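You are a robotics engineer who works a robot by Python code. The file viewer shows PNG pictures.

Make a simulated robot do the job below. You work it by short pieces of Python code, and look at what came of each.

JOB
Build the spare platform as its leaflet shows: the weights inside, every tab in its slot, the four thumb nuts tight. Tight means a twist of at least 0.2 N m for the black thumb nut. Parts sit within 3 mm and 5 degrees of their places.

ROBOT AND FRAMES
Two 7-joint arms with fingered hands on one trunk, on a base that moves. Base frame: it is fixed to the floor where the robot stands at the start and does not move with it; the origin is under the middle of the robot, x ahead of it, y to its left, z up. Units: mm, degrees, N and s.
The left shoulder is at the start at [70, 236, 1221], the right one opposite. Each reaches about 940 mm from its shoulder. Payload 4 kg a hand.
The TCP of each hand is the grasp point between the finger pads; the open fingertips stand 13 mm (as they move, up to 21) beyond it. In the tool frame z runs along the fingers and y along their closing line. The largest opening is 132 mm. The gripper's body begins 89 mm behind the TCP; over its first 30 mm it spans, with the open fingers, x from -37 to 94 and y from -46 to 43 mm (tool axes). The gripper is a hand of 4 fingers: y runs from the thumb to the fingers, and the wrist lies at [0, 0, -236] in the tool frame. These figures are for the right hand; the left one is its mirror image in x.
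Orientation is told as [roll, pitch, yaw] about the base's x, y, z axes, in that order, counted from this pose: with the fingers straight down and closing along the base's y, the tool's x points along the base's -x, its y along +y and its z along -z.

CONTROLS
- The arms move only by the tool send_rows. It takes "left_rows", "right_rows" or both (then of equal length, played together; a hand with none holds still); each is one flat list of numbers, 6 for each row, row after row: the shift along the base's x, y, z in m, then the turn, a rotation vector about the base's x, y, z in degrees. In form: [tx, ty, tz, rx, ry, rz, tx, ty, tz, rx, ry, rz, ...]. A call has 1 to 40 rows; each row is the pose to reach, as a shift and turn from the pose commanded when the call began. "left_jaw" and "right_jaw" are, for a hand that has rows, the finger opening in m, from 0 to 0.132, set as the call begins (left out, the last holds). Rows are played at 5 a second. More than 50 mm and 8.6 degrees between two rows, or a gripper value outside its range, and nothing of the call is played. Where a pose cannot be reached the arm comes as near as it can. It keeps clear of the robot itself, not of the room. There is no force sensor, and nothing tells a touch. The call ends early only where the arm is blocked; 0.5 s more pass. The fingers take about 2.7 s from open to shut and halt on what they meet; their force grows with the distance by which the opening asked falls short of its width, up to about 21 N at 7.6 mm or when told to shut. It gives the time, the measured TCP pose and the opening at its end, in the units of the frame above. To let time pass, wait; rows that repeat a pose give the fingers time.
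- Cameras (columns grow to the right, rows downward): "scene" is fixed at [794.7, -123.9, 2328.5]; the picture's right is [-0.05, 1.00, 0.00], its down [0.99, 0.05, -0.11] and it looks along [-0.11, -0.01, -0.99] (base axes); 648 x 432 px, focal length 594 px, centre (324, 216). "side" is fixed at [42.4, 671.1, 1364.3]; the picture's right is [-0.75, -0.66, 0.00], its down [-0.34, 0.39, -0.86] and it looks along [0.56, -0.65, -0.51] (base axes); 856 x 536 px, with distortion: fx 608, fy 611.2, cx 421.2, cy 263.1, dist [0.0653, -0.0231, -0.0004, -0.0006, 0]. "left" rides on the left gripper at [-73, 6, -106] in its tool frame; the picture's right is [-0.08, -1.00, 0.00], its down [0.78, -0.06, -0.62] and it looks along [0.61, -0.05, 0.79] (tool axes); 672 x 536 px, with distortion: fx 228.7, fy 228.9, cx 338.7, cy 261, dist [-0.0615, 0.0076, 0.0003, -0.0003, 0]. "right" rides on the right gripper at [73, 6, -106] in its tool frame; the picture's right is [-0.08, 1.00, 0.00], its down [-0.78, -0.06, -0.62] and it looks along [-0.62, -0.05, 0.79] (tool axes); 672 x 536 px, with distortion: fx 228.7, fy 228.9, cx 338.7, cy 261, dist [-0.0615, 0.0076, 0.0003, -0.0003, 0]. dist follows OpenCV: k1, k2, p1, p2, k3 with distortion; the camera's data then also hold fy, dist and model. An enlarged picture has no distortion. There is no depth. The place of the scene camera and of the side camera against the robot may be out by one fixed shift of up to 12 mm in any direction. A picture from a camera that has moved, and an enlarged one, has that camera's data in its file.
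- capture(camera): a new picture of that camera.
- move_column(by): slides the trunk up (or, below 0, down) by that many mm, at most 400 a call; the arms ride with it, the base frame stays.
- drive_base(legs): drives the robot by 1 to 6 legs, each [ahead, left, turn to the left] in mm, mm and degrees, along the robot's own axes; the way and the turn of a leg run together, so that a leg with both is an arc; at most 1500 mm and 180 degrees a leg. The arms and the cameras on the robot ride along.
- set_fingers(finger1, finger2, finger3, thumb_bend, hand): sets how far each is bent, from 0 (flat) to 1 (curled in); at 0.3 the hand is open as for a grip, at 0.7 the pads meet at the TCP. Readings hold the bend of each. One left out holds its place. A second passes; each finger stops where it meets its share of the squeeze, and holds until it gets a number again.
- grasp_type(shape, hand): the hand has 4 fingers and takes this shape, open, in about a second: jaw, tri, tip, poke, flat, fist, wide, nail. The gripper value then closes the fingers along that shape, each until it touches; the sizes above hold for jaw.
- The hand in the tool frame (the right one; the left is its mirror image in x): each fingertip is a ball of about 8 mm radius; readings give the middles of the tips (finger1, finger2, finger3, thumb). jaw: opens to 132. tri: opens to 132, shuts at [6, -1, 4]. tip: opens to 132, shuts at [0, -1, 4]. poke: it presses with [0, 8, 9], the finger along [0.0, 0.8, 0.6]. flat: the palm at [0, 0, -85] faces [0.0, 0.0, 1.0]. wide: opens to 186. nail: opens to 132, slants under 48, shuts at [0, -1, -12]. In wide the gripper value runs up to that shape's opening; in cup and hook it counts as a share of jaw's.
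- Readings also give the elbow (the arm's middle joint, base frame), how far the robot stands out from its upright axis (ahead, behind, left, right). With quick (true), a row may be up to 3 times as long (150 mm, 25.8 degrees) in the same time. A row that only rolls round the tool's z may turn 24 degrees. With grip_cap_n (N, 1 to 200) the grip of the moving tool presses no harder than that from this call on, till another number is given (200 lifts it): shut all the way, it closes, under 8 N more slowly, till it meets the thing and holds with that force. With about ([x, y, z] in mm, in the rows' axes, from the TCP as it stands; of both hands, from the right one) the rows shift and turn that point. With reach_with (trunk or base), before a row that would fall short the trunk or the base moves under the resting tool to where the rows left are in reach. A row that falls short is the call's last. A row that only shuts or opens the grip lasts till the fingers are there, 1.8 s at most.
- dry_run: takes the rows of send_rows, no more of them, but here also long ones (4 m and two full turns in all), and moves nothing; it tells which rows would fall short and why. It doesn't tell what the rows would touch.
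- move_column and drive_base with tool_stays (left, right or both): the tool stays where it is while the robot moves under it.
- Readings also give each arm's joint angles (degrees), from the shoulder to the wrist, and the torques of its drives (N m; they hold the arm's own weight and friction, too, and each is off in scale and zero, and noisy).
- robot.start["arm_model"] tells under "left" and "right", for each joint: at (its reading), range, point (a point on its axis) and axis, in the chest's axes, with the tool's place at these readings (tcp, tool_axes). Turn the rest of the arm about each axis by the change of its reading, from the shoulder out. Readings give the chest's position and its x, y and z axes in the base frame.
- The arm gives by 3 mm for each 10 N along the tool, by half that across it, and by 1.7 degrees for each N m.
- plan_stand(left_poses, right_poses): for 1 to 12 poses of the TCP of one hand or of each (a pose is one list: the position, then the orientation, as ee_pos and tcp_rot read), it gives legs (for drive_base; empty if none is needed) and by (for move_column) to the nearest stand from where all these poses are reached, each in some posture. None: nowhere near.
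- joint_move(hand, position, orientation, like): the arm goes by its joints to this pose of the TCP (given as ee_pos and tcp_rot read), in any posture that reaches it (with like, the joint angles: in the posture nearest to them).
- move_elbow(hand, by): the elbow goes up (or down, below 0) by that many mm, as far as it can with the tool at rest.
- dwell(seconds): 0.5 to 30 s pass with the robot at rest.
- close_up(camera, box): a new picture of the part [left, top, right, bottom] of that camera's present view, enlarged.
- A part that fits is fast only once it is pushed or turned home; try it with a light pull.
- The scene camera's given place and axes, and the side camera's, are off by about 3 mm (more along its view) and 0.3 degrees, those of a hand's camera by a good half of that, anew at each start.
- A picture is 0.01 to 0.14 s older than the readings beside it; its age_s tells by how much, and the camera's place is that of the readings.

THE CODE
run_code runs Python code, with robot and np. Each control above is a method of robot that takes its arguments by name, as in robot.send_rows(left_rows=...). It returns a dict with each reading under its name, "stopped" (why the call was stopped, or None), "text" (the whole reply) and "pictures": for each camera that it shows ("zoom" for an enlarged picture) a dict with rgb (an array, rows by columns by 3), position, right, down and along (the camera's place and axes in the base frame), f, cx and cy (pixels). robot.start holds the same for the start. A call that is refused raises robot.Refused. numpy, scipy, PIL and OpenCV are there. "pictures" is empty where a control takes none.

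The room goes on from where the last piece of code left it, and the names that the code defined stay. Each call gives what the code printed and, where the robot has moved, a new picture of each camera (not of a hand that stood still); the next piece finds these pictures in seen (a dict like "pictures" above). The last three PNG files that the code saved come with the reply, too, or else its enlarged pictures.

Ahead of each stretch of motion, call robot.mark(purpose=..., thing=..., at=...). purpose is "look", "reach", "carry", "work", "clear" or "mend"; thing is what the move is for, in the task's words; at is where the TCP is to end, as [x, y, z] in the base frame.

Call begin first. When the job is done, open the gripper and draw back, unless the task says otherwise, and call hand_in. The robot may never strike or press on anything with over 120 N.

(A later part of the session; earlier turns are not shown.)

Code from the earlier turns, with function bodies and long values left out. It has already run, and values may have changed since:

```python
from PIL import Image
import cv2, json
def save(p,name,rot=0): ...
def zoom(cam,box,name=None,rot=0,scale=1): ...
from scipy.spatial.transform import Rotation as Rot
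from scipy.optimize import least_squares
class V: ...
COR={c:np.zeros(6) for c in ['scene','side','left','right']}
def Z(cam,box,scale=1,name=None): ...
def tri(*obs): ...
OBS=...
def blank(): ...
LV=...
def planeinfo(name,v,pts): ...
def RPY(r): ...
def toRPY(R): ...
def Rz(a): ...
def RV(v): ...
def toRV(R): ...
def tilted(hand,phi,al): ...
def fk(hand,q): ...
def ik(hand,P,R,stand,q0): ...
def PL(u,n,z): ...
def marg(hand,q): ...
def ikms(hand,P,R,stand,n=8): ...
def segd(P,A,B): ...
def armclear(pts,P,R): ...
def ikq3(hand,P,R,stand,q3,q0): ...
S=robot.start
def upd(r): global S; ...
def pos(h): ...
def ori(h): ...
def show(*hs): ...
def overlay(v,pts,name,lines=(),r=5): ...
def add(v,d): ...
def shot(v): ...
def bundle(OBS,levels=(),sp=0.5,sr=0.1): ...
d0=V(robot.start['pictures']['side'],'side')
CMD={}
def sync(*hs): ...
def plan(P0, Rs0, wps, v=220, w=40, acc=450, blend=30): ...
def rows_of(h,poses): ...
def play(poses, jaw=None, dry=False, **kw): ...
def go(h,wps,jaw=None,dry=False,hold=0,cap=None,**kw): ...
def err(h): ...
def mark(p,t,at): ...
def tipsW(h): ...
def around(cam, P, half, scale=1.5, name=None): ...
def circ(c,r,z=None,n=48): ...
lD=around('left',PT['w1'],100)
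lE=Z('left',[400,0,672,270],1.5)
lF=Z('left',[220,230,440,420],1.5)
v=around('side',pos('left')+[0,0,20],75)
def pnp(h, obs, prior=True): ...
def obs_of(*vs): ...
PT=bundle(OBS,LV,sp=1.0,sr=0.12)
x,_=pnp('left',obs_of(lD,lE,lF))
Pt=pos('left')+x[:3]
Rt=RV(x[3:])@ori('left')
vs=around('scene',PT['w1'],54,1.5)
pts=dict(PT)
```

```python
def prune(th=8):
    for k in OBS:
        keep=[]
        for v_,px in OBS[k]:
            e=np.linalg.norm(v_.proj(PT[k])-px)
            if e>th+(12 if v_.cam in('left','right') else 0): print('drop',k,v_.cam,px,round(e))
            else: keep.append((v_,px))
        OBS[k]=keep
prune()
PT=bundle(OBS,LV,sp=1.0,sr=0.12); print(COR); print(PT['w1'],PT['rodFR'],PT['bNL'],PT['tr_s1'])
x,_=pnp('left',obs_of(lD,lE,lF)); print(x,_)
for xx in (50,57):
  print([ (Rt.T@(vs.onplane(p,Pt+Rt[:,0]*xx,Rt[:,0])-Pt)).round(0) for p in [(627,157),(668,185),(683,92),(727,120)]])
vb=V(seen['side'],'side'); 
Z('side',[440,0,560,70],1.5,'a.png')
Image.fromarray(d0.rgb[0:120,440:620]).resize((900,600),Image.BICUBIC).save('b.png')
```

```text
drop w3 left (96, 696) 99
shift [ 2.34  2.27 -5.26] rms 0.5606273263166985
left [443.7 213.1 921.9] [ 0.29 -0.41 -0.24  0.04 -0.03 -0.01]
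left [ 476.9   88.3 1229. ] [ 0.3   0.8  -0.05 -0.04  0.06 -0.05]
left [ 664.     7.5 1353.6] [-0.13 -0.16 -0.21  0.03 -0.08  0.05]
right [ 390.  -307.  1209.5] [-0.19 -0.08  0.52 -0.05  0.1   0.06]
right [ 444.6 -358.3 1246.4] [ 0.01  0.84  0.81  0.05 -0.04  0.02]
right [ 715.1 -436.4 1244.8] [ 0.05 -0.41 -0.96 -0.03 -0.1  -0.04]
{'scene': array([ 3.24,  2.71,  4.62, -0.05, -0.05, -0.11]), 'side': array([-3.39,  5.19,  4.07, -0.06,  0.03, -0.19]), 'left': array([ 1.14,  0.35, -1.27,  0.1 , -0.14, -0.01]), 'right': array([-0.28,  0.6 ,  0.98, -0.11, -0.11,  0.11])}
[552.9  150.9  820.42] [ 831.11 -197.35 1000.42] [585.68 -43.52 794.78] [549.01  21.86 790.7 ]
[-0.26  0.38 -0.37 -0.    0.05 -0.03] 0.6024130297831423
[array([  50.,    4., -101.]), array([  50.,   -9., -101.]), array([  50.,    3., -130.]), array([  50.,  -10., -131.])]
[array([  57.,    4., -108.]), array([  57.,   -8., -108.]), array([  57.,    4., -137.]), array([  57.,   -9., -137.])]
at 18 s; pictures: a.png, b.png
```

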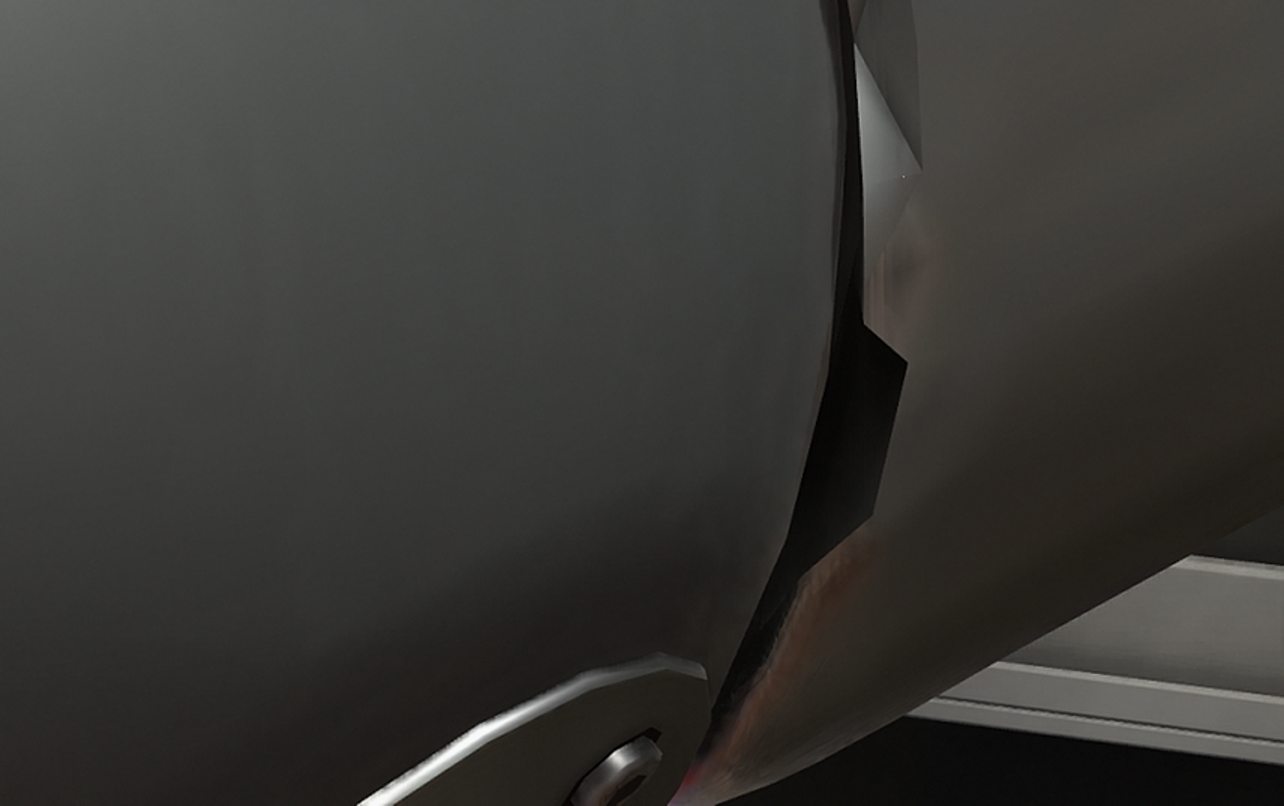

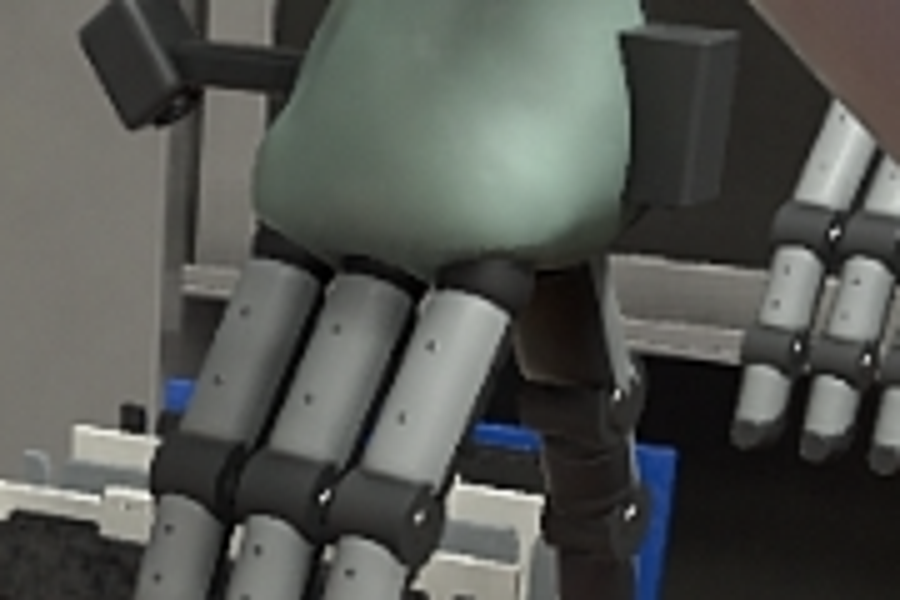

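```python
def hz(a): return np.array([np.cos(np.radians(a)),np.sin(np.radians(a)),0])
PHI=134; RW=tilted('left',PHI,35)
def wgrasp(k): return PT[k]+[0,0,-6.0]-4*hz(PHI)-RW@np.array([0,-1.5,5])
sync('left'); G=wgrasp('w1')
mark('reach','weight',G)
go('left',[(G+[0,0,22],RW,100),(G,RW,50)],blend=10); show('left'); print(err('left'),tipsW('left'))
pts={'w':PT['w1']}; pts.update({'t%d'%i:t for i,t in enumerate(tipsW('left'))})
v=around('left',PT['w1'],120); overlay(v,pts,'a.png',[circ(PT['w1'],21)])
v=around('scene',PT['w1'],54,1.5); overlay(v,pts,'b.png')
```

```text
t 19.4 stopped None base [213.2, -164.8, 10.7] chest [213.3, -163.3, 1346.6]
  left [552.1, 151.0, 816.6] [0.2, 35.0, 134.1] w 53.7 q [65.0, 72.8, -120.7, 114.5, -8.2, -8.6, -35.2] elb [283.9, 416.3, 1277.0] 
    tips [[-22.9, 34.1, 4.6], [-0.1, 33.3, 5.7], [22.7, 100.5, -10.9], [-0.3, -36.5, 4.2]] [0.54, 0.54, 0.01, 0.53]
(array([-0.51,  1.95, -1.92]), array([-0.11,  0.12, -0.01])) [[516.33 138.88 799.79]
 [530.34 125.57 811.97]
 [488.41  72.37 838.84]
 [579.86 174.78 812.88]]
at 19 s; pictures: scene, left, side, a.png, b.png
```

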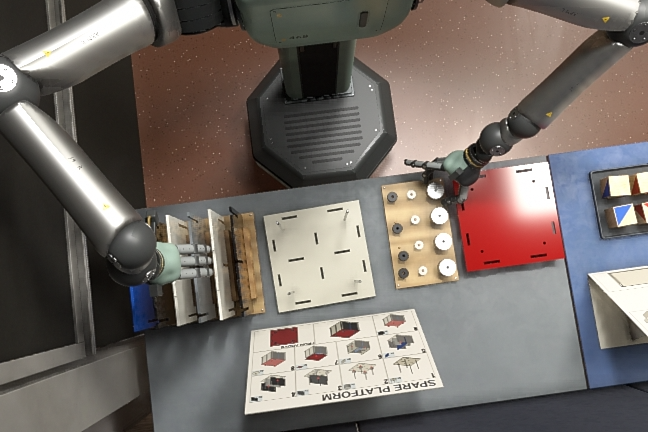

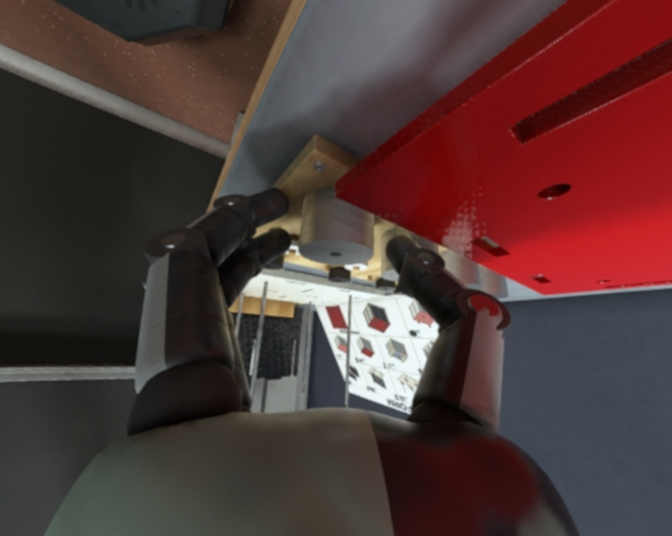

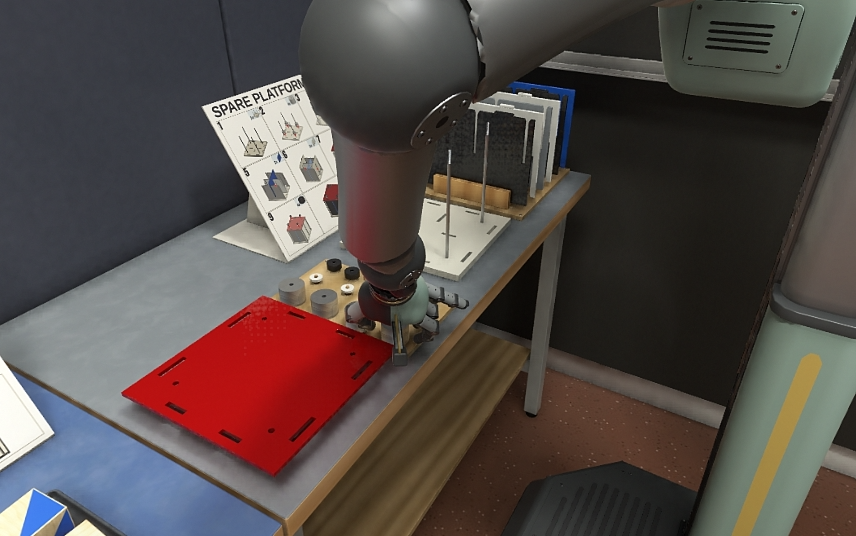

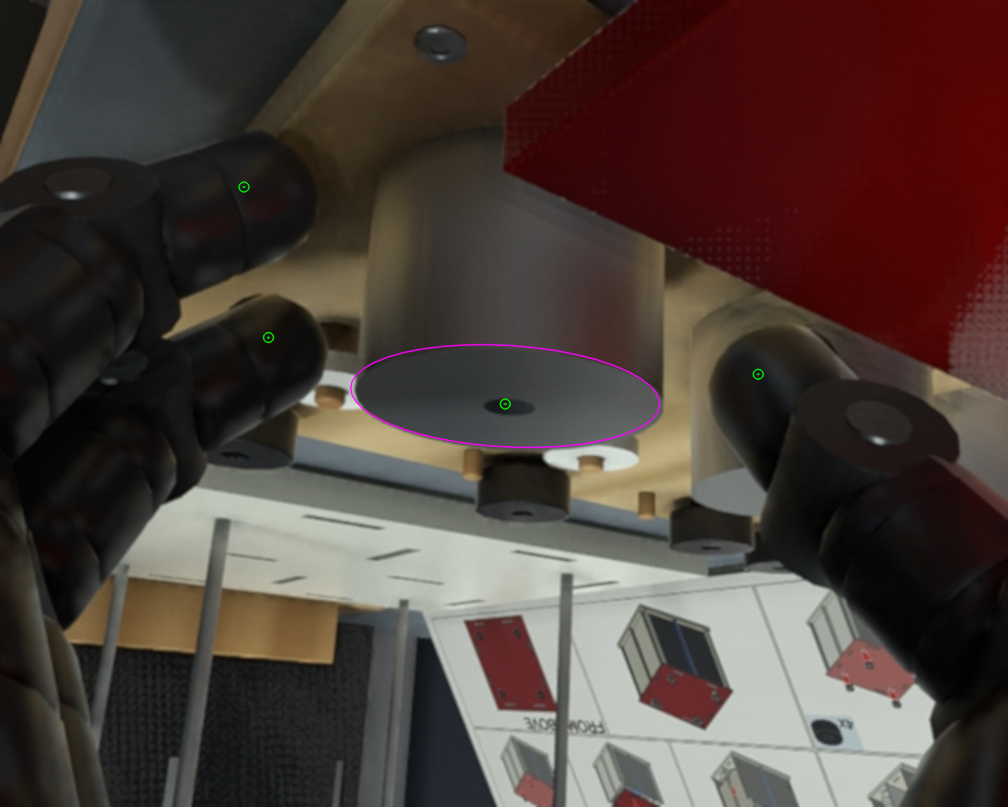

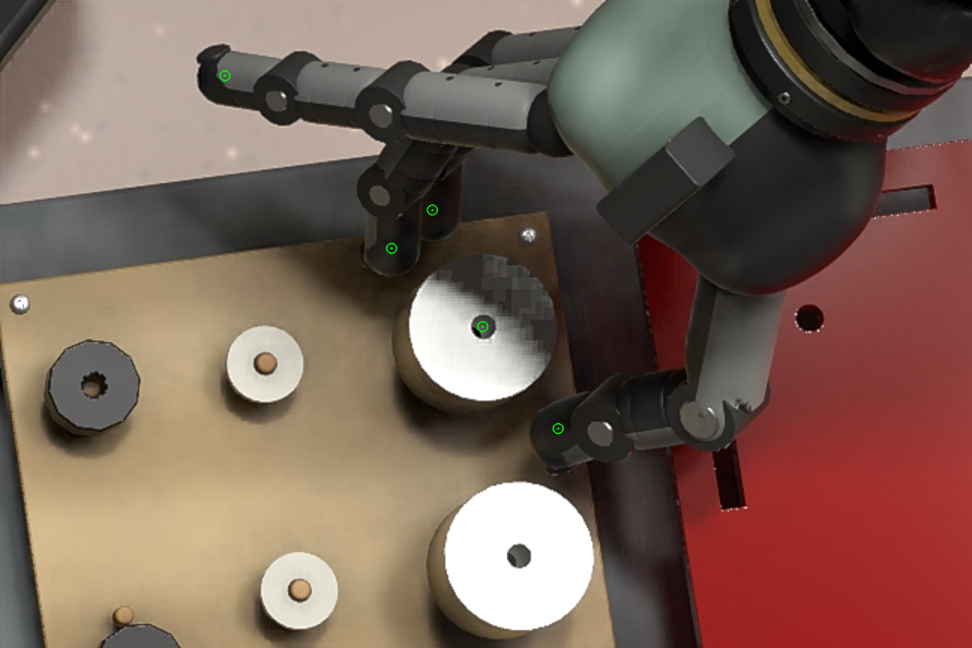

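```python
def grip(h,w,cap=None,n=1):
    return play({h:[CMD[h]]*n},jaw={h:w},**({'grip_cap_n':cap} if cap else {}))
grip('left',0,cap=16); show('left'); print(err('left'))
v=around('left',PT['w1'],120); overlay(v,{'w':PT['w1']},'a.png',[circ(PT['w1'],21)])
v=around('scene',PT['w1'],54,1.5); overlay(v,{'w':PT['w1']},'b.png')
```

```text
t 20.7 stopped None base [213.2, -164.8, 10.7] chest [213.2, -163.4, 1346.6]
  left [552.4, 151.4, 816.7] [0.2, 35.0, 134.2] w 36.5 q [65.0, 72.8, -120.7, 114.5, -8.2, -8.6, -35.1] elb [283.9, 416.3, 1277.0] 
    tips [[-22.7, 25.1, 3.9], [0.4, 27.4, 4.6], [22.6, 95.8, -7.5], [0.2, -26.3, 2.5]] [0.6, 0.58, 0.06, 0.59]
(array([-0.21,  2.35, -1.82]), array([-0.11,  0.12,  0.09]))
at 21 s; pictures: scene, left, side, a.png, b.png
```

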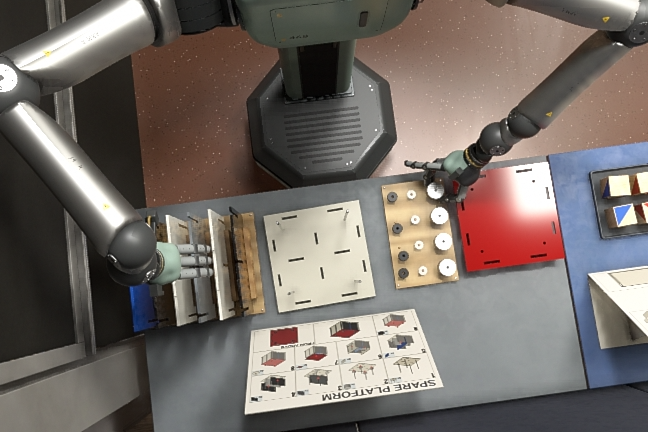

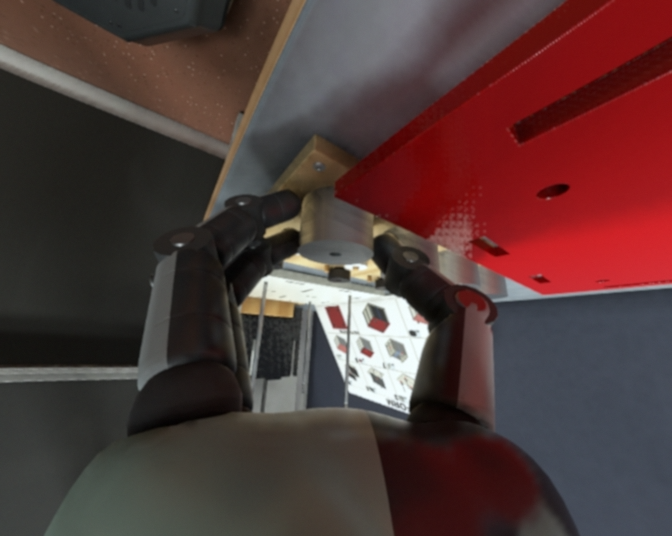

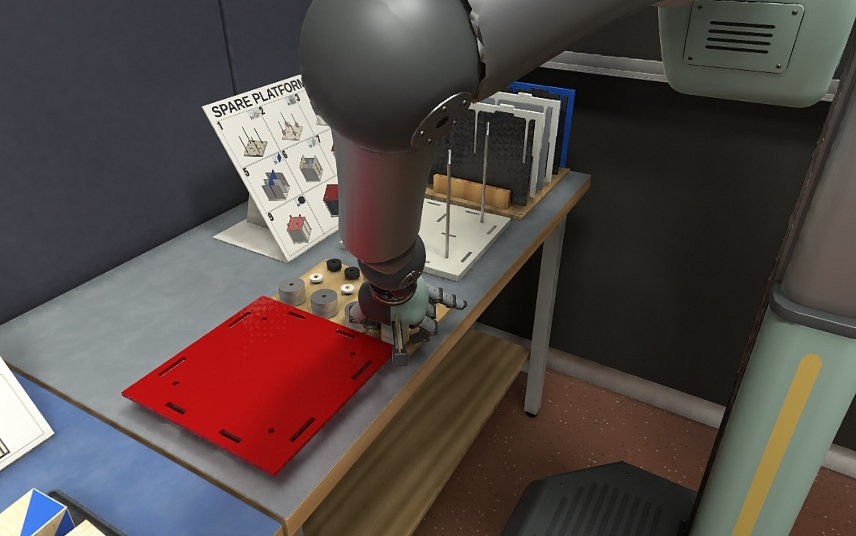

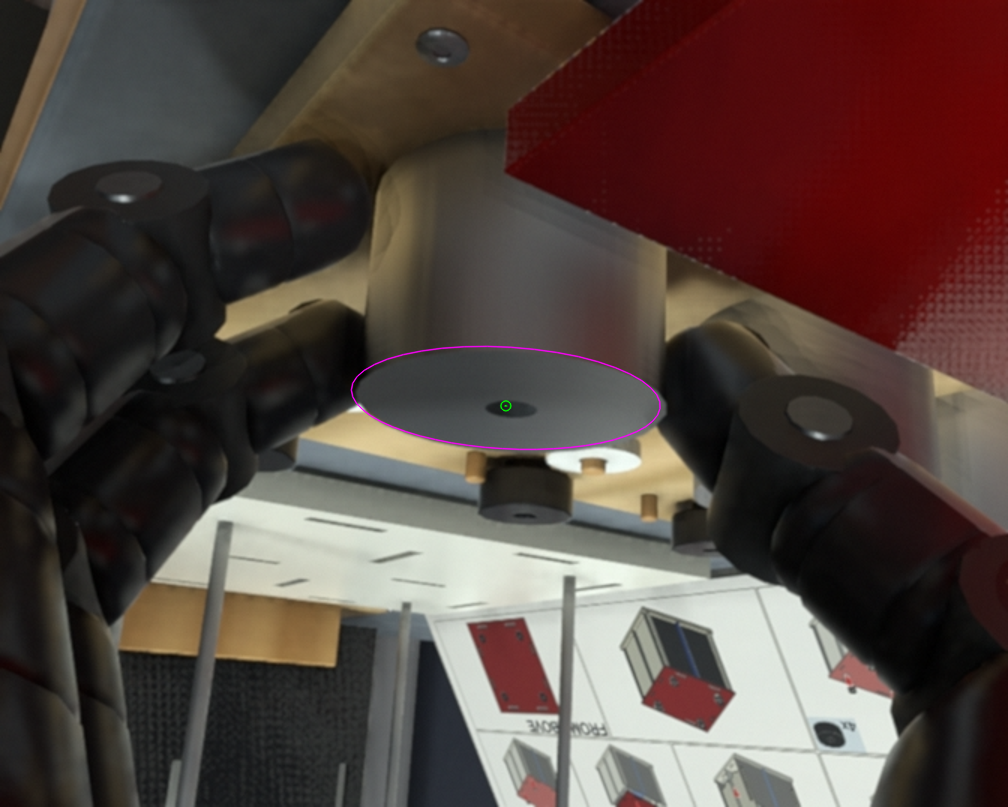

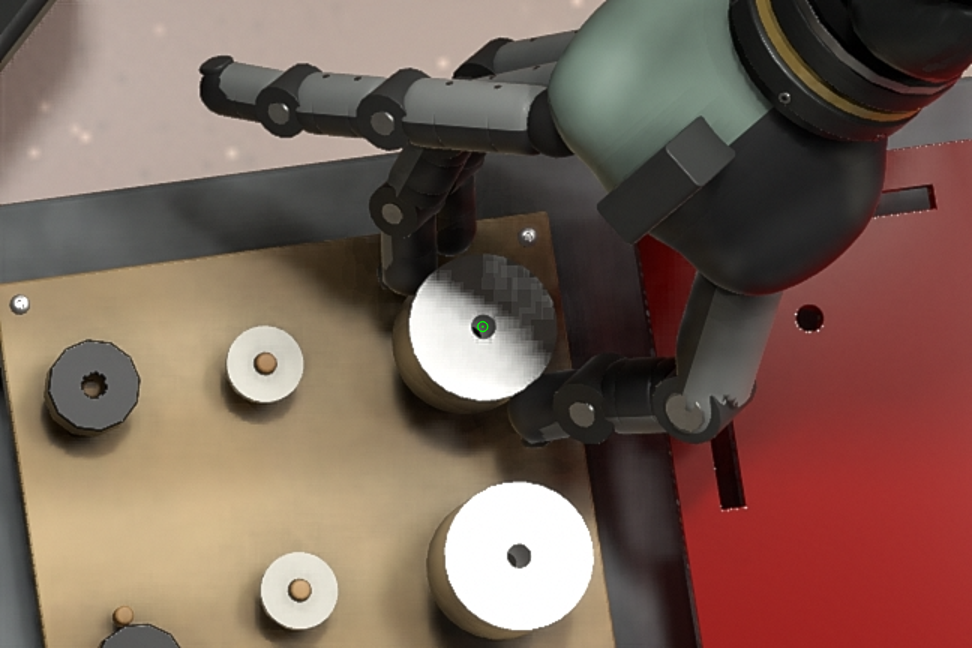

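```python
RODS={k:PT['rod'+k].copy() for k in ['NR','NL','FL','FR']}
ZB=PT['bNL'][2]
def carry_weight(k,rod,phi,via):
    global WT,WAX
    sync('left'); P,R=CMD['left']; WT=R.T@(PT[k]-P); WAX=R.T@np.array([0,0,1.])
    R2=Rz(phi-PHI)@R; T=RODS[rod]+[0,0,30+7]-R2@WT
    mark('carry','weight',T)
    go('left',[(P+[0,0,30],R,70),(np.array([via[0],via[1],T[2]+14]),Rz((phi-PHI)/2)@R),(T+[0,0,14],R2),(T,R2,50)],blend=[12,60,10],hold=1)
    show('left'); print(err('left'))
carry_weight('w1','FR',140,(605,85))
Wp=pos('left')+ori('left')@WT
v=around('left',Wp,80); overlay(v,{'w':Wp,'r':RODS['FR']},'a.png',[circ(Wp,21),circ(Wp-[0,0,30],21)])
v2=around('scene',Wp,54,1.5); overlay(v2,{'w':Wp,'r':RODS['FR']},'b.png')
v3=around('side',Wp,40,1); overlay(v3,{'w':Wp,'r':RODS['FR']},'c.png',[circ(Wp,21),circ(Wp-[0,0,30],21)])
```

```text
t 25.7 stopped None base [213.2, -164.8, 10.7] chest [215.0, -166.2, 1342.0]
  left [831.7, -197.5, 1033.3] [-0.1, 35.0, 140.2] w 34.3 q [90.9, 10.0, -99.9, 88.4, -48.6, -14.9, 24.2] elb [568.3, 174.4, 1344.2] 
    tips [[-22.2, 22.5, 4.5], [-0.1, 26.7, 6.6], [22.2, 78.1, 3.0], [-0.6, -24.5, 3.1]] [0.62, 0.58, 0.26, 0.6]
(array([ 1.14, -0.59, -0.4 ]), array([ 0.19, -0.16,  0.17]))
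at 26 s; pictures: scene, left, side, a.png, b.png, c.png
```

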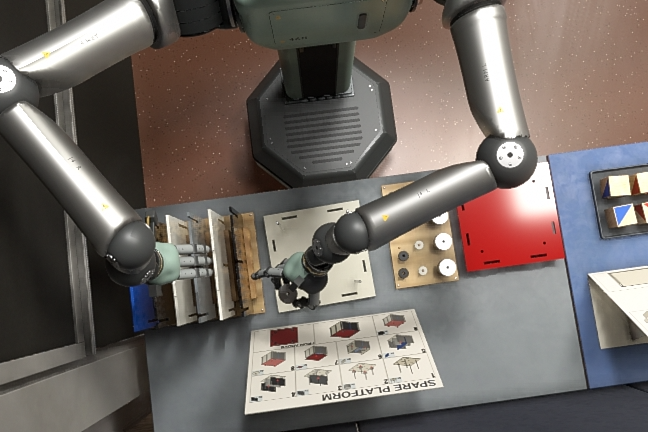

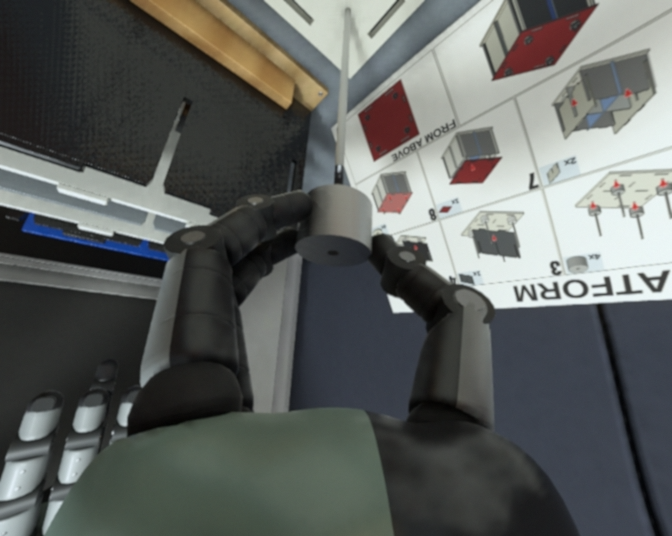

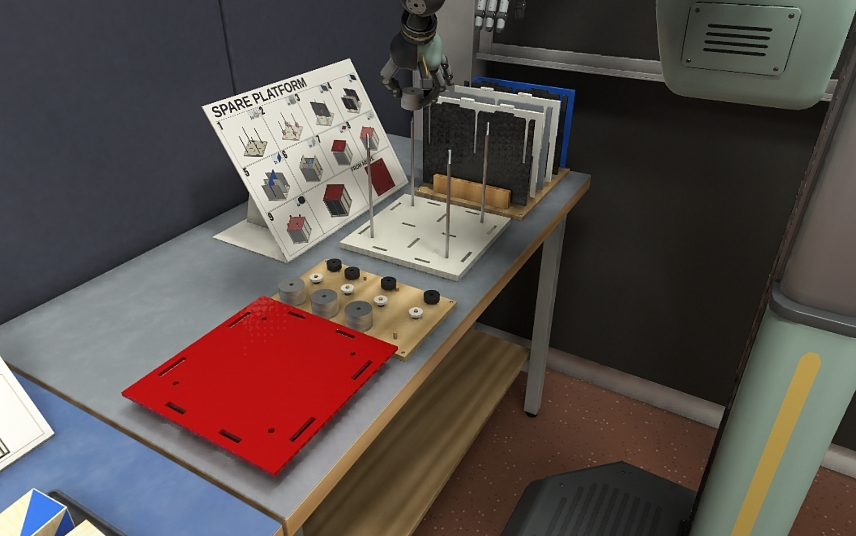

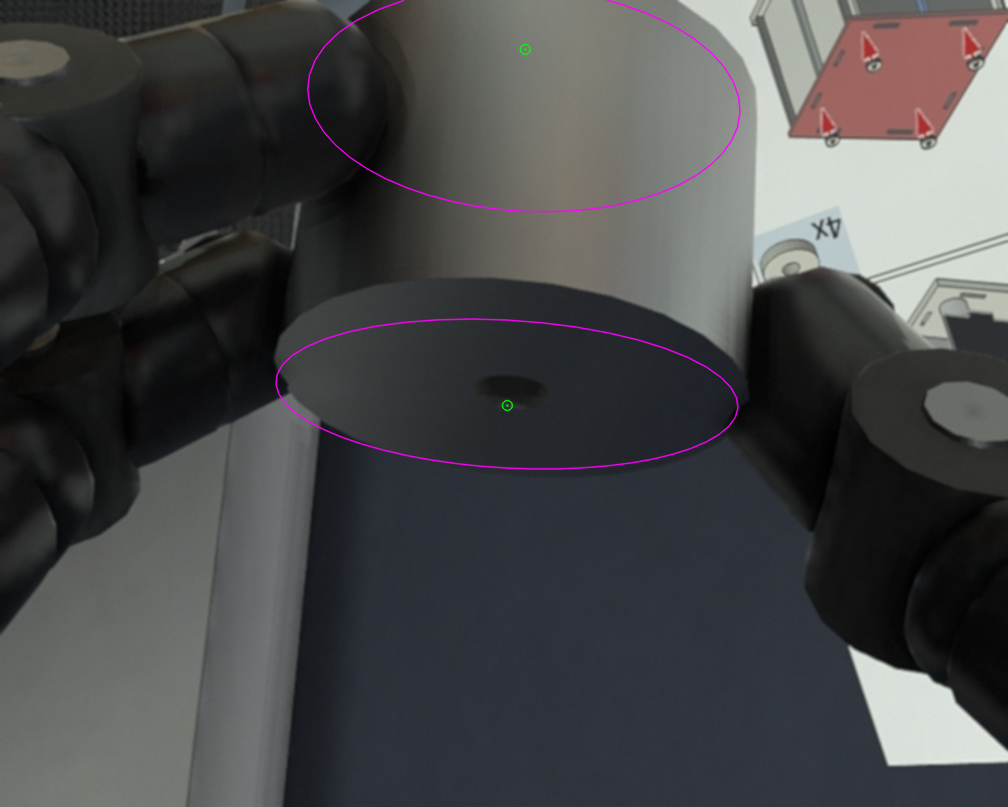

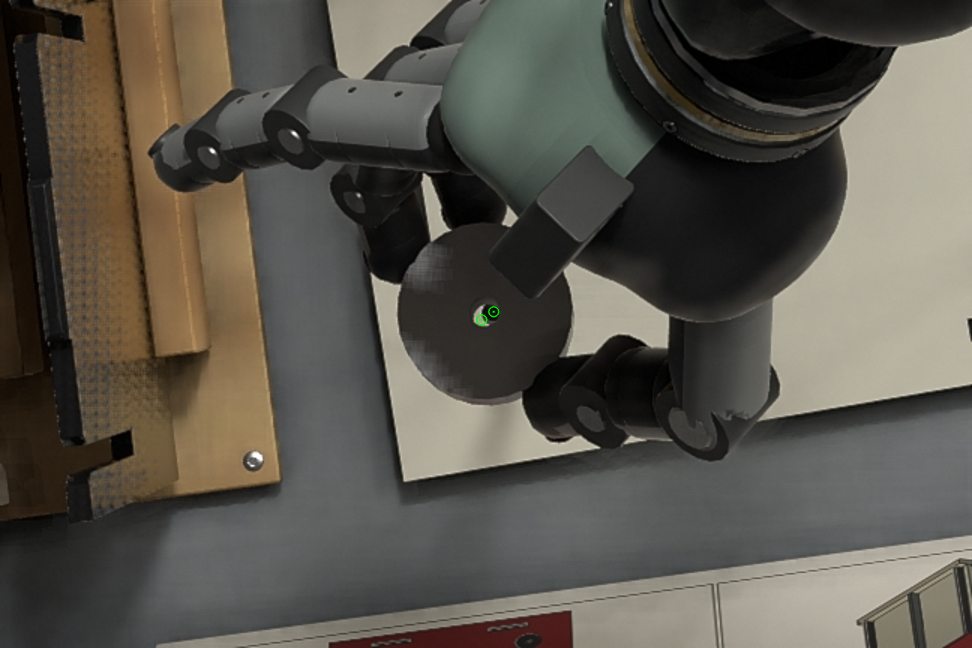

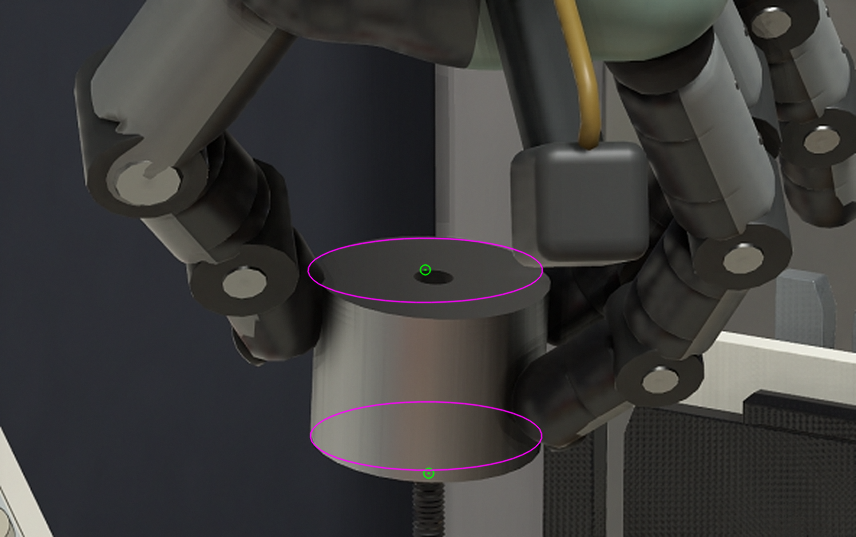

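```python
def prep(v):
    if not hasattr(v,'g'): v.g=cv2.GaussianBlur(np.sqrt(v.rgb.astype(np.float32)+4),(0,0),1.0*max(1,v.scale))
    return v.g
def edge_search(v,p,nrm,rng_,thr=0.04):
    g=prep(v); t=np.arange(-rng_,rng_+0.01,0.5); tg=np.stack([-nrm[:,1],nrm[:,0]],1); acc=0
    for o in (-2,0,2):
        q=p[:,None,:]+t[None,:,None]*nrm[:,None,:]+o*tg[:,None,:]-0.5
        acc=acc+cv2.remap(g,q[...,0].astype(np.float32),q[...,1].astype(np.float32),cv2.INTER_LINEAR,borderMode=cv2.BORDER_REPLICATE)
    d=np.linalg.norm(np.gradient(acc/3,0.5,axis=1),axis=2)
    pk=np.zeros_like(d,bool); pk[:,1:-1]=(d[:,1:-1]>=d[:,:-2])&(d[:,1:-1]>d[:,2:])
    sc=np.where(pk,np.minimum(d,0.35)*np.exp(-0.5*(t/(0.7*rng_))**2),0); i=np.clip(sc.argmax(1),1,len(t)-2); a=np.arange(len(p))
    y0,y1,y2=d[a,i-1],d[a,i],d[a,i+1]; off=t[i]+0.5*np.clip(0.5*(y0-y2)/(y0-2*y1+y2-1e-9),-1,1)
    H,W=g.shape[:2]; ok=(sc[a,i]>thr)&(p[:,0]>3)&(p[:,0]<W-3)&(p[:,1]>3)&(p[:,1]<H-3)
    return p+off[:,None]*nrm,ok
def fit_edges(model,x0,views,prior,ranges=(3,2,1.2,0.7,0.5),thr=0.04):
    # model(x,view)->(points Nx3, tangents Nx3); ranges in mm
    x=np.array(x0,float); x0=x.copy()
    for rg in ranges:
        M=[]
        for v in views:
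            P,T=model(x,v); p=v.proj(P); t=v.proj(P+0.2*T)-p; t/=np.linalg.norm(t,axis=1)[:,None]+1e-12; n=np.c_[-t[:,1],t[:,0]]
            k=v.f/np.linalg.norm(P.mean(0)-v.pose()[0]); q,ok=edge_search(v,p,n,max(2.5,rg*k),thr); M.append((v,q,n,ok,k))
        def res(y): return np.concatenate([(((v.proj(model(y,v)[0])-q)*n).sum(1)/k)[ok]/0.15 for v,q,n,ok,k in M]+[(y-x0)/prior])
        s=least_squares(res,x,loss='cauchy',f_scale=max(1,rg/0.15/3)); x=s.x
    info=[(v.cam,int((np.abs(((v.proj(model(x,v)[0])-q)*n).sum(1)/k)[ok]<0.25).sum()),len(ok)) for v,q,n,ok,k in M]
    return x,info
def cyl_model(r,h,rh=None):
    def m(x,v):
        c=x[:3]; ax=np.array([np.tan(np.radians(x[3])),np.tan(np.radians(x[4])),1]); ax/=np.linalg.norm(ax)
        d=v.pose()[0]-c; e1=d-ax*(d@ax); D=np.linalg.norm(e1); e1/=D; e2=np.cross(ax,e1)
        def ring(cc,rr,t): return cc+rr*(np.outer(np.cos(t),e1)+np.outer(np.sin(t),e2)),np.outer(-np.sin(t),e1)+np.outer(np.cos(t),e2)
        A=[ring(c,r,np.linspace(0,2*np.pi,60,endpoint=False))]
        if rh: A.append(ring(c,rh,np.linspace(0,2*np.pi,16,endpoint=False)))
        if v.cam!='scene':
            ts=np.arccos(min(r/D,1)); A.append(ring(c-ax*h,r,np.linspace(-ts,ts,30)))
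            for sg in(-1,1):
                k=np.linspace(0.08,0.92,max(3,int(h/2))); A.append((c+r*(np.cos(ts)*e1+sg*np.sin(ts)*e2)-np.outer(k*h,ax),np.tile(ax,(len(k),1))))
        return np.vstack([a[0] for a in A]),np.vstack([a[1] for a in A])
    return m
def axis_of(x): a=np.array([np.tan(np.radians(x[3])),np.tan(np.radians(x[4])),1]); return a/np.linalg.norm(a)
def montage(items,name,H=430):
    ims=[]
    for v,pp in items:
        im=v.rgb.copy(); s=H/im.shape[0]; im=cv2.resize(im,None,fx=s,fy=s,interpolation=cv2.INTER_AREA)
        for P,col in pp:
            for p in v.proj(np.atleast_2d(P))*s-0.5:
                if np.all(np.abs(p)<5000): cv2.circle(im,tuple(int(round(a*8)) for a in p),8,col,-1,cv2.LINE_AA,3)
        ims.append(im[:H])
    Image.fromarray(np.hstack(ims)).save(name)
def sq(v,c,half):  # crop a square round a 3D point
    import copy; w=copy.copy(v); p=v.proj(c); k=v.f/np.linalg.norm(np.array(c)-v.pose()[0]); hh=int(half*k); H,W=v.rgb.shape[:2]
    x0,y0=int(max(0,p[0]-hh)),int(max(0,p[1]-hh)); w.rgb=v.rgb[y0:min(H,y0+2*hh),x0:min(W,x0+2*hh)].copy(); w.cx-=x0; w.cy-=y0
    if hasattr(w,'g'): del w.g
    return w
WM=cyl_model(21,30,3.3)
def wviews(c): return [sq(around('left',c-[0,0,18],105,1),c-[0,0,15],38),sq(around('side',c-[0,0,15],71,1),c-[0,0,15],38),sq(around('scene',c,54,1.5),c,38)]
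vs_=wviews(Wp)
x,info=fit_edges(WM,np.r_[Wp+[-1,0,-1],-4,2],vs_,np.array([5,5,5,10,10.])); print(x,info)
for vv in (vs_[:1],vs_[1:]): print(fit_edges(WM,x,vv,np.array([5,5,5,10,10.]),ranges=(1.2,0.7,0.5)))
print('bottom - rod',x[:3]-30*axis_of(x)-RODS['FR'])
montage([(v_,[(WM(x,v_)[0],(0,255,0)),(RODS['FR']-np.outer(np.arange(0,30,2),[0,0,1]),(255,0,0))]) for v_ in vs_],'a.png')
```

```text
[ 829.94 -197.52 1036.14   -5.16    1.39] [('left', 39, 136), ('side', 111, 136), ('scene', 40, 76)]
(array([ 829.3 , -195.31, 1037.13,   -5.17,    1.35]), [('left', 113, 136)])
(array([ 829.92, -197.54, 1036.11,   -5.12,    1.25]), [('side', 115, 136), ('scene', 39, 76)])
bottom - rod [ 1.52 -0.9   5.84]
at 26 s; pictures: a.png
```

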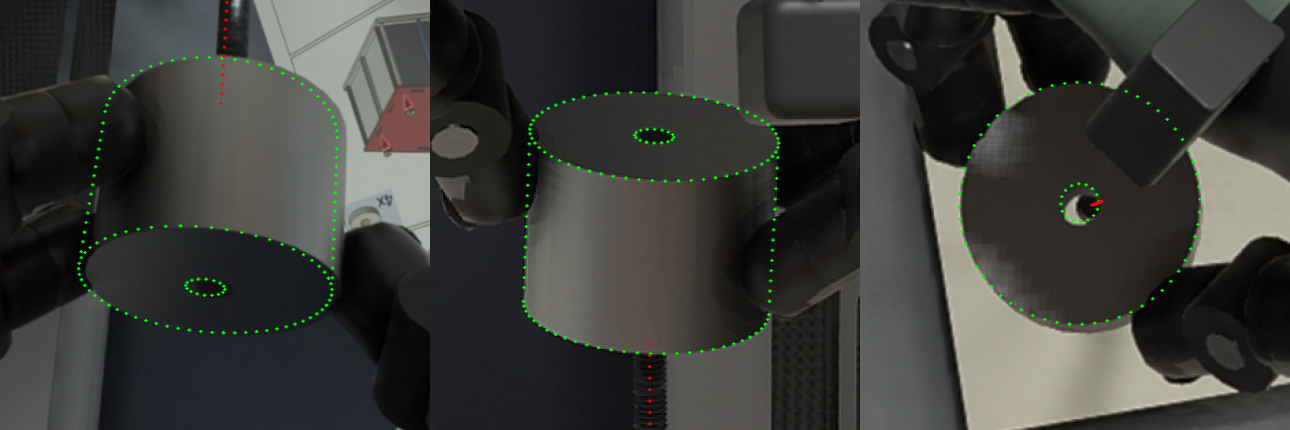

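```python
def rot_to(a,b):
    v=np.cross(a,b); s=np.linalg.norm(v); return np.eye(3) if s<1e-9 else Rot.from_rotvec(v/s*np.arctan2(s,a@b)).as_matrix()
def moved(h,D,pivot,new):
    # pose command that turns the held thing by D about pivot and takes pivot to new (uses the reading for the lever, the command for the start)
    P,R=CMD[h]; Pm=pos(h); return P+(new+D@(Pm-pivot)-Pm), D@R
def wmeasure(c,t=(0,0),show_=True,rod=None):
    vs_=wviews(c); pr=np.array([5,5,5,10,10.])
    xl,il=fit_edges(WM,np.r_[c,t],vs_[:1],pr,ranges=(4,3,2,1.2,0.7,0.5))
    xf,if_=fit_edges(WM,xl,vs_[1:],pr)
    print('hand cam',xl,il,'fixed',xf,if_)
    if rod is not None: print('bottom - rod',xf[:3]-30*axis_of(xf)-rod)
    if show_: montage([(v_,[(WM(xl if v_.cam=='left' else xf,v_)[0],(0,255,0))]+([(rod-np.outer(np.arange(0,30,2),[0,0,1]),(255,0,0))] if rod is not None else [])) for v_ in vs_],'a.png')
    return xf,xl
def walign(x,rod,gap):
    ax=axis_of(x); return moved('left',rot_to(ax,np.array([0,0,1.])),x[:3]-30*ax,rod+[0,0,gap])
xf=np.array([829.92,-197.54,1036.11,-5.14,1.3])
T=walign(xf,RODS['FR'],2.5); mark('carry','weight',T[0])
go('left',[(*T,15)],w=10,hold=1); show('left')
xf,xl=wmeasure(RODS['FR']+[0,0,32.5],rod=RODS['FR'])
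```

```text
t 27.0 stopped None base [213.2, -164.8, 10.7] chest [216.6, -167.3, 1346.2]
  left [831.1, -197.2, 1032.3] [3.0, 30.1, 141.8] w 34.6 q [91.5, 7.2, -99.9, 82.8, -52.1, -8.2, 24.7] elb [577.0, 156.2, 1349.7] 
    tips [[-22.2, 22.5, 4.5], [-0.1, 26.7, 6.6], [23.1, 77.5, 3.3], [-0.6, -24.5, 3.1]] [0.62, 0.58, 0.26, 0.6]
hand cam [ 829.92 -196.24 1034.78   -0.08    0.31] [('left', 123, 136)] fixed [ 830.31 -197.9  1033.94    0.03    0.45] [('side', 113, 136), ('scene', 37, 76)]
bottom - rod [-0.82 -0.78  3.52]
at 27 s; pictures: scene, left, side, a.png
```

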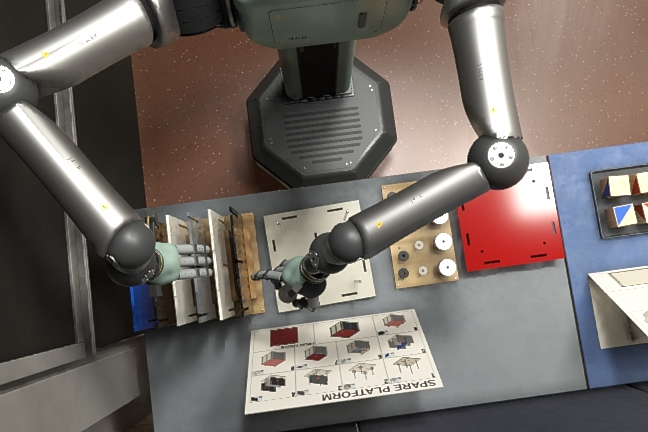

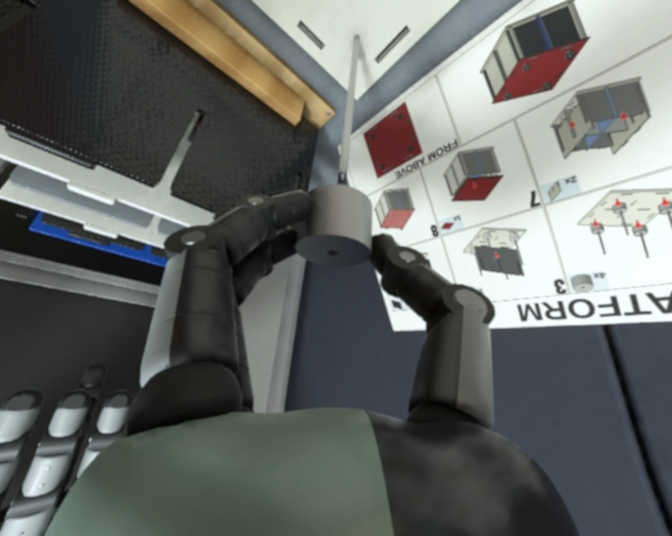

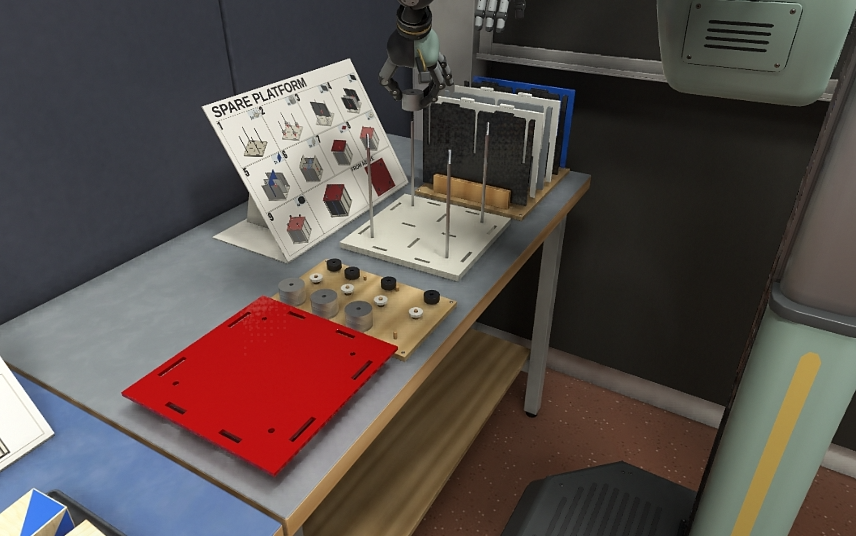

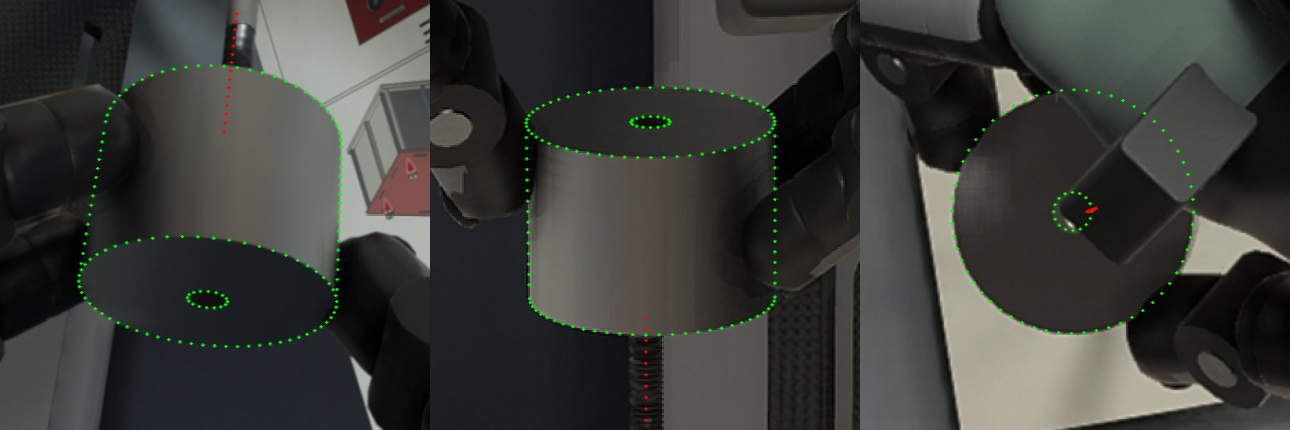

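```python
T=walign(xf,RODS['FR'],1.0); mark('carry','weight',T[0]-[0,0,207])
go('left',[(*T,10),(T[0]-[0,0,8],T[1],15),(T[0]-[0,0,45],T[1],50)],blend=1); show('left'); print(err('left'))
xf,xl=wmeasure(RODS['FR']+[0,0,31-45],rod=RODS['FR'])
```

```text
t 29.2 stopped None base [213.2, -164.8, 10.7] chest [216.7, -167.4, 1346.2]
  left [832.4, -197.7, 982.9] [2.5, 29.7, 141.6] w 33.8 q [87.2, 6.1, -102.4, 79.8, -48.6, -10.4, 21.6] elb [573.8, 149.9, 1322.3] 
    tips [[-22.2, 22.5, 4.5], [-0.1, 26.7, 6.6], [23.8, 76.7, 3.3], [-0.6, -24.5, 3.1]] [0.62, 0.58, 0.27, 0.6]
(array([ 0.11, -1.61,  0.05]), array([0.1 , 0.23, 0.15]))
hand cam [ 831.19 -197.98  985.85    0.34    0.36] [('left', 113, 136)] fixed [ 831.17 -197.21  985.89    0.58    0.57] [('side', 101, 136), ('scene', 41, 76)]
bottom - rod [ -0.25  -0.16 -44.53]
at 29 s; pictures: scene, left, side, a.png
```

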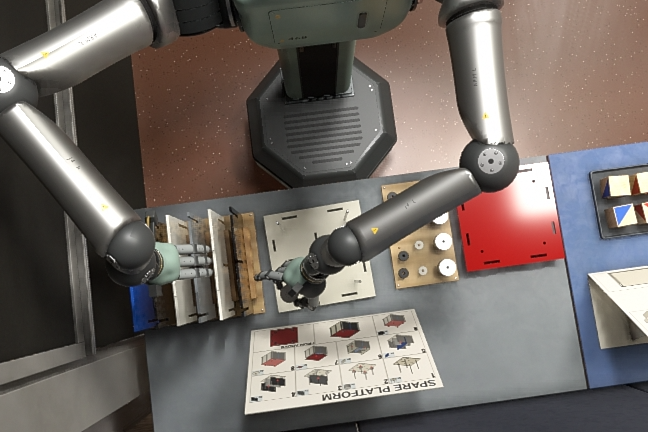

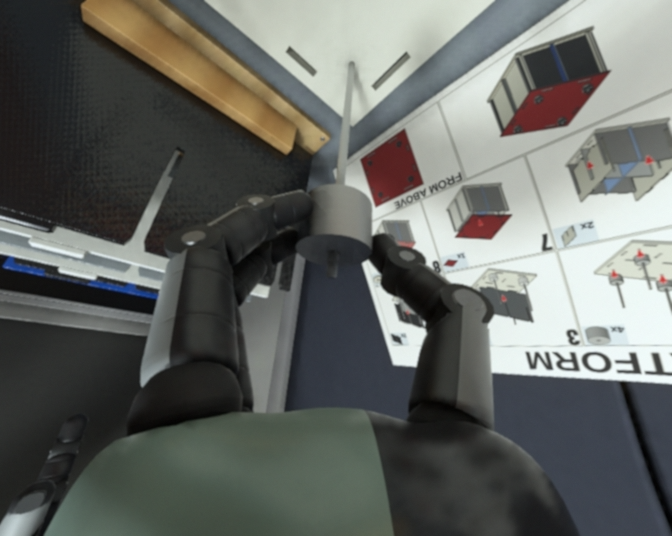

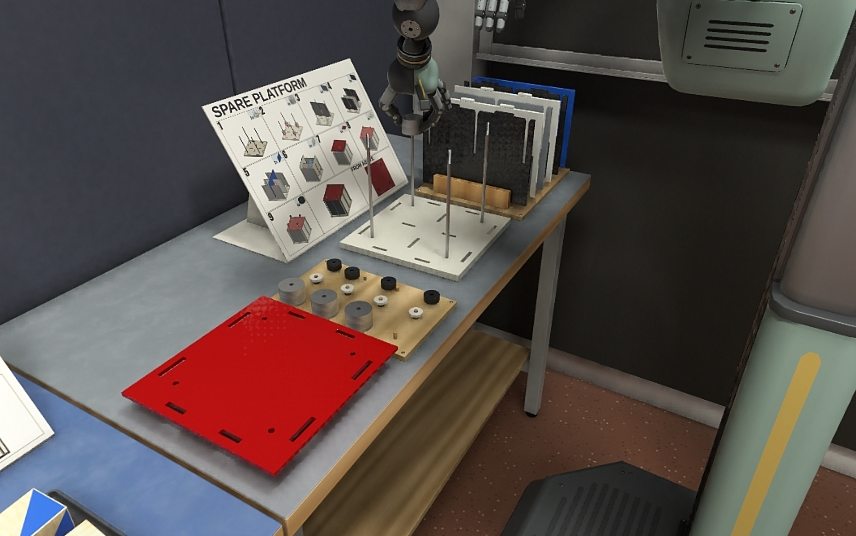

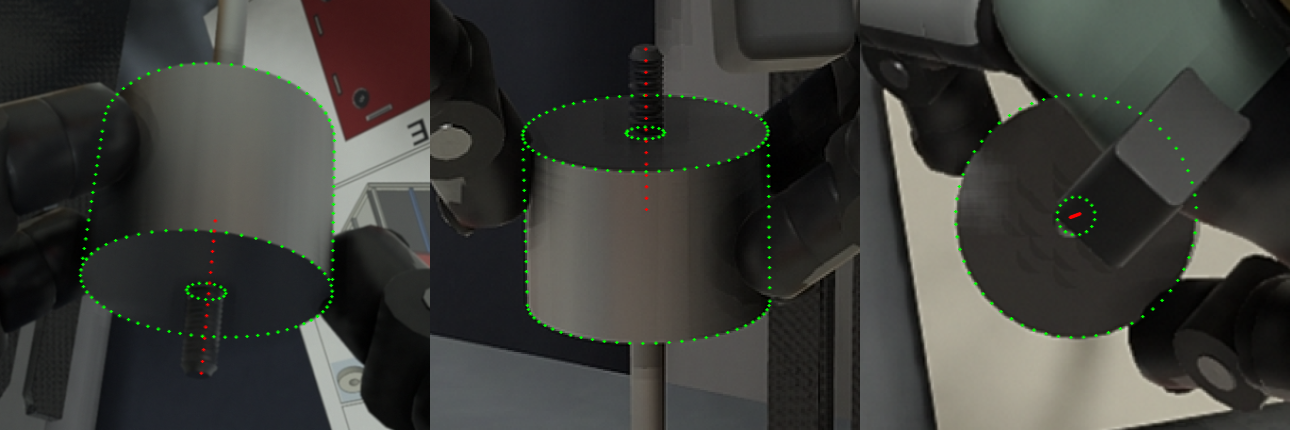

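```python
P,R=CMD['left']; dz=xf[2]-30-ZB
go('left',[(P-[0,0,dz-10],R,110),(P-[0,0,dz-0.5],R,25)],blend=1); show('left'); print(err('left'))
xf,xl=wmeasure(np.r_[RODS['FR'][:2],ZB+30],rod=RODS['FR']); print(xf[2]-30-ZB)
```

```text
t 31.4 stopped None base [213.2, -164.8, 10.7] chest [216.5, -167.5, 1346.3]
  left [832.8, -197.6, 823.6] [2.6, 29.7, 141.7] w 33.5 q [71.8, -0.1, -111.2, 61.6, -33.0, -10.4, 9.5] elb [561.1, 111.3, 1230.0] 
    tips [[-22.2, 22.5, 4.5], [-0.1, 26.7, 6.6], [23.8, 76.7, 3.3], [-0.6, -24.5, 3.1]] [0.62, 0.58, 0.27, 0.6]
(array([ 0.51, -1.51,  1.35]), array([0.03, 0.28, 0.2 ]))
hand cam [ 831.08 -198.    826.64   -0.05    0.28] [('left', 93, 136)] fixed [ 831.24 -198.03  824.98    0.33    0.38] [('side', 85, 136), ('scene', 46, 76)]
bottom - rod [  -0.04   -0.88 -205.44]
0.1997043310070694
at 31 s; pictures: scene, left, side, a.png
```

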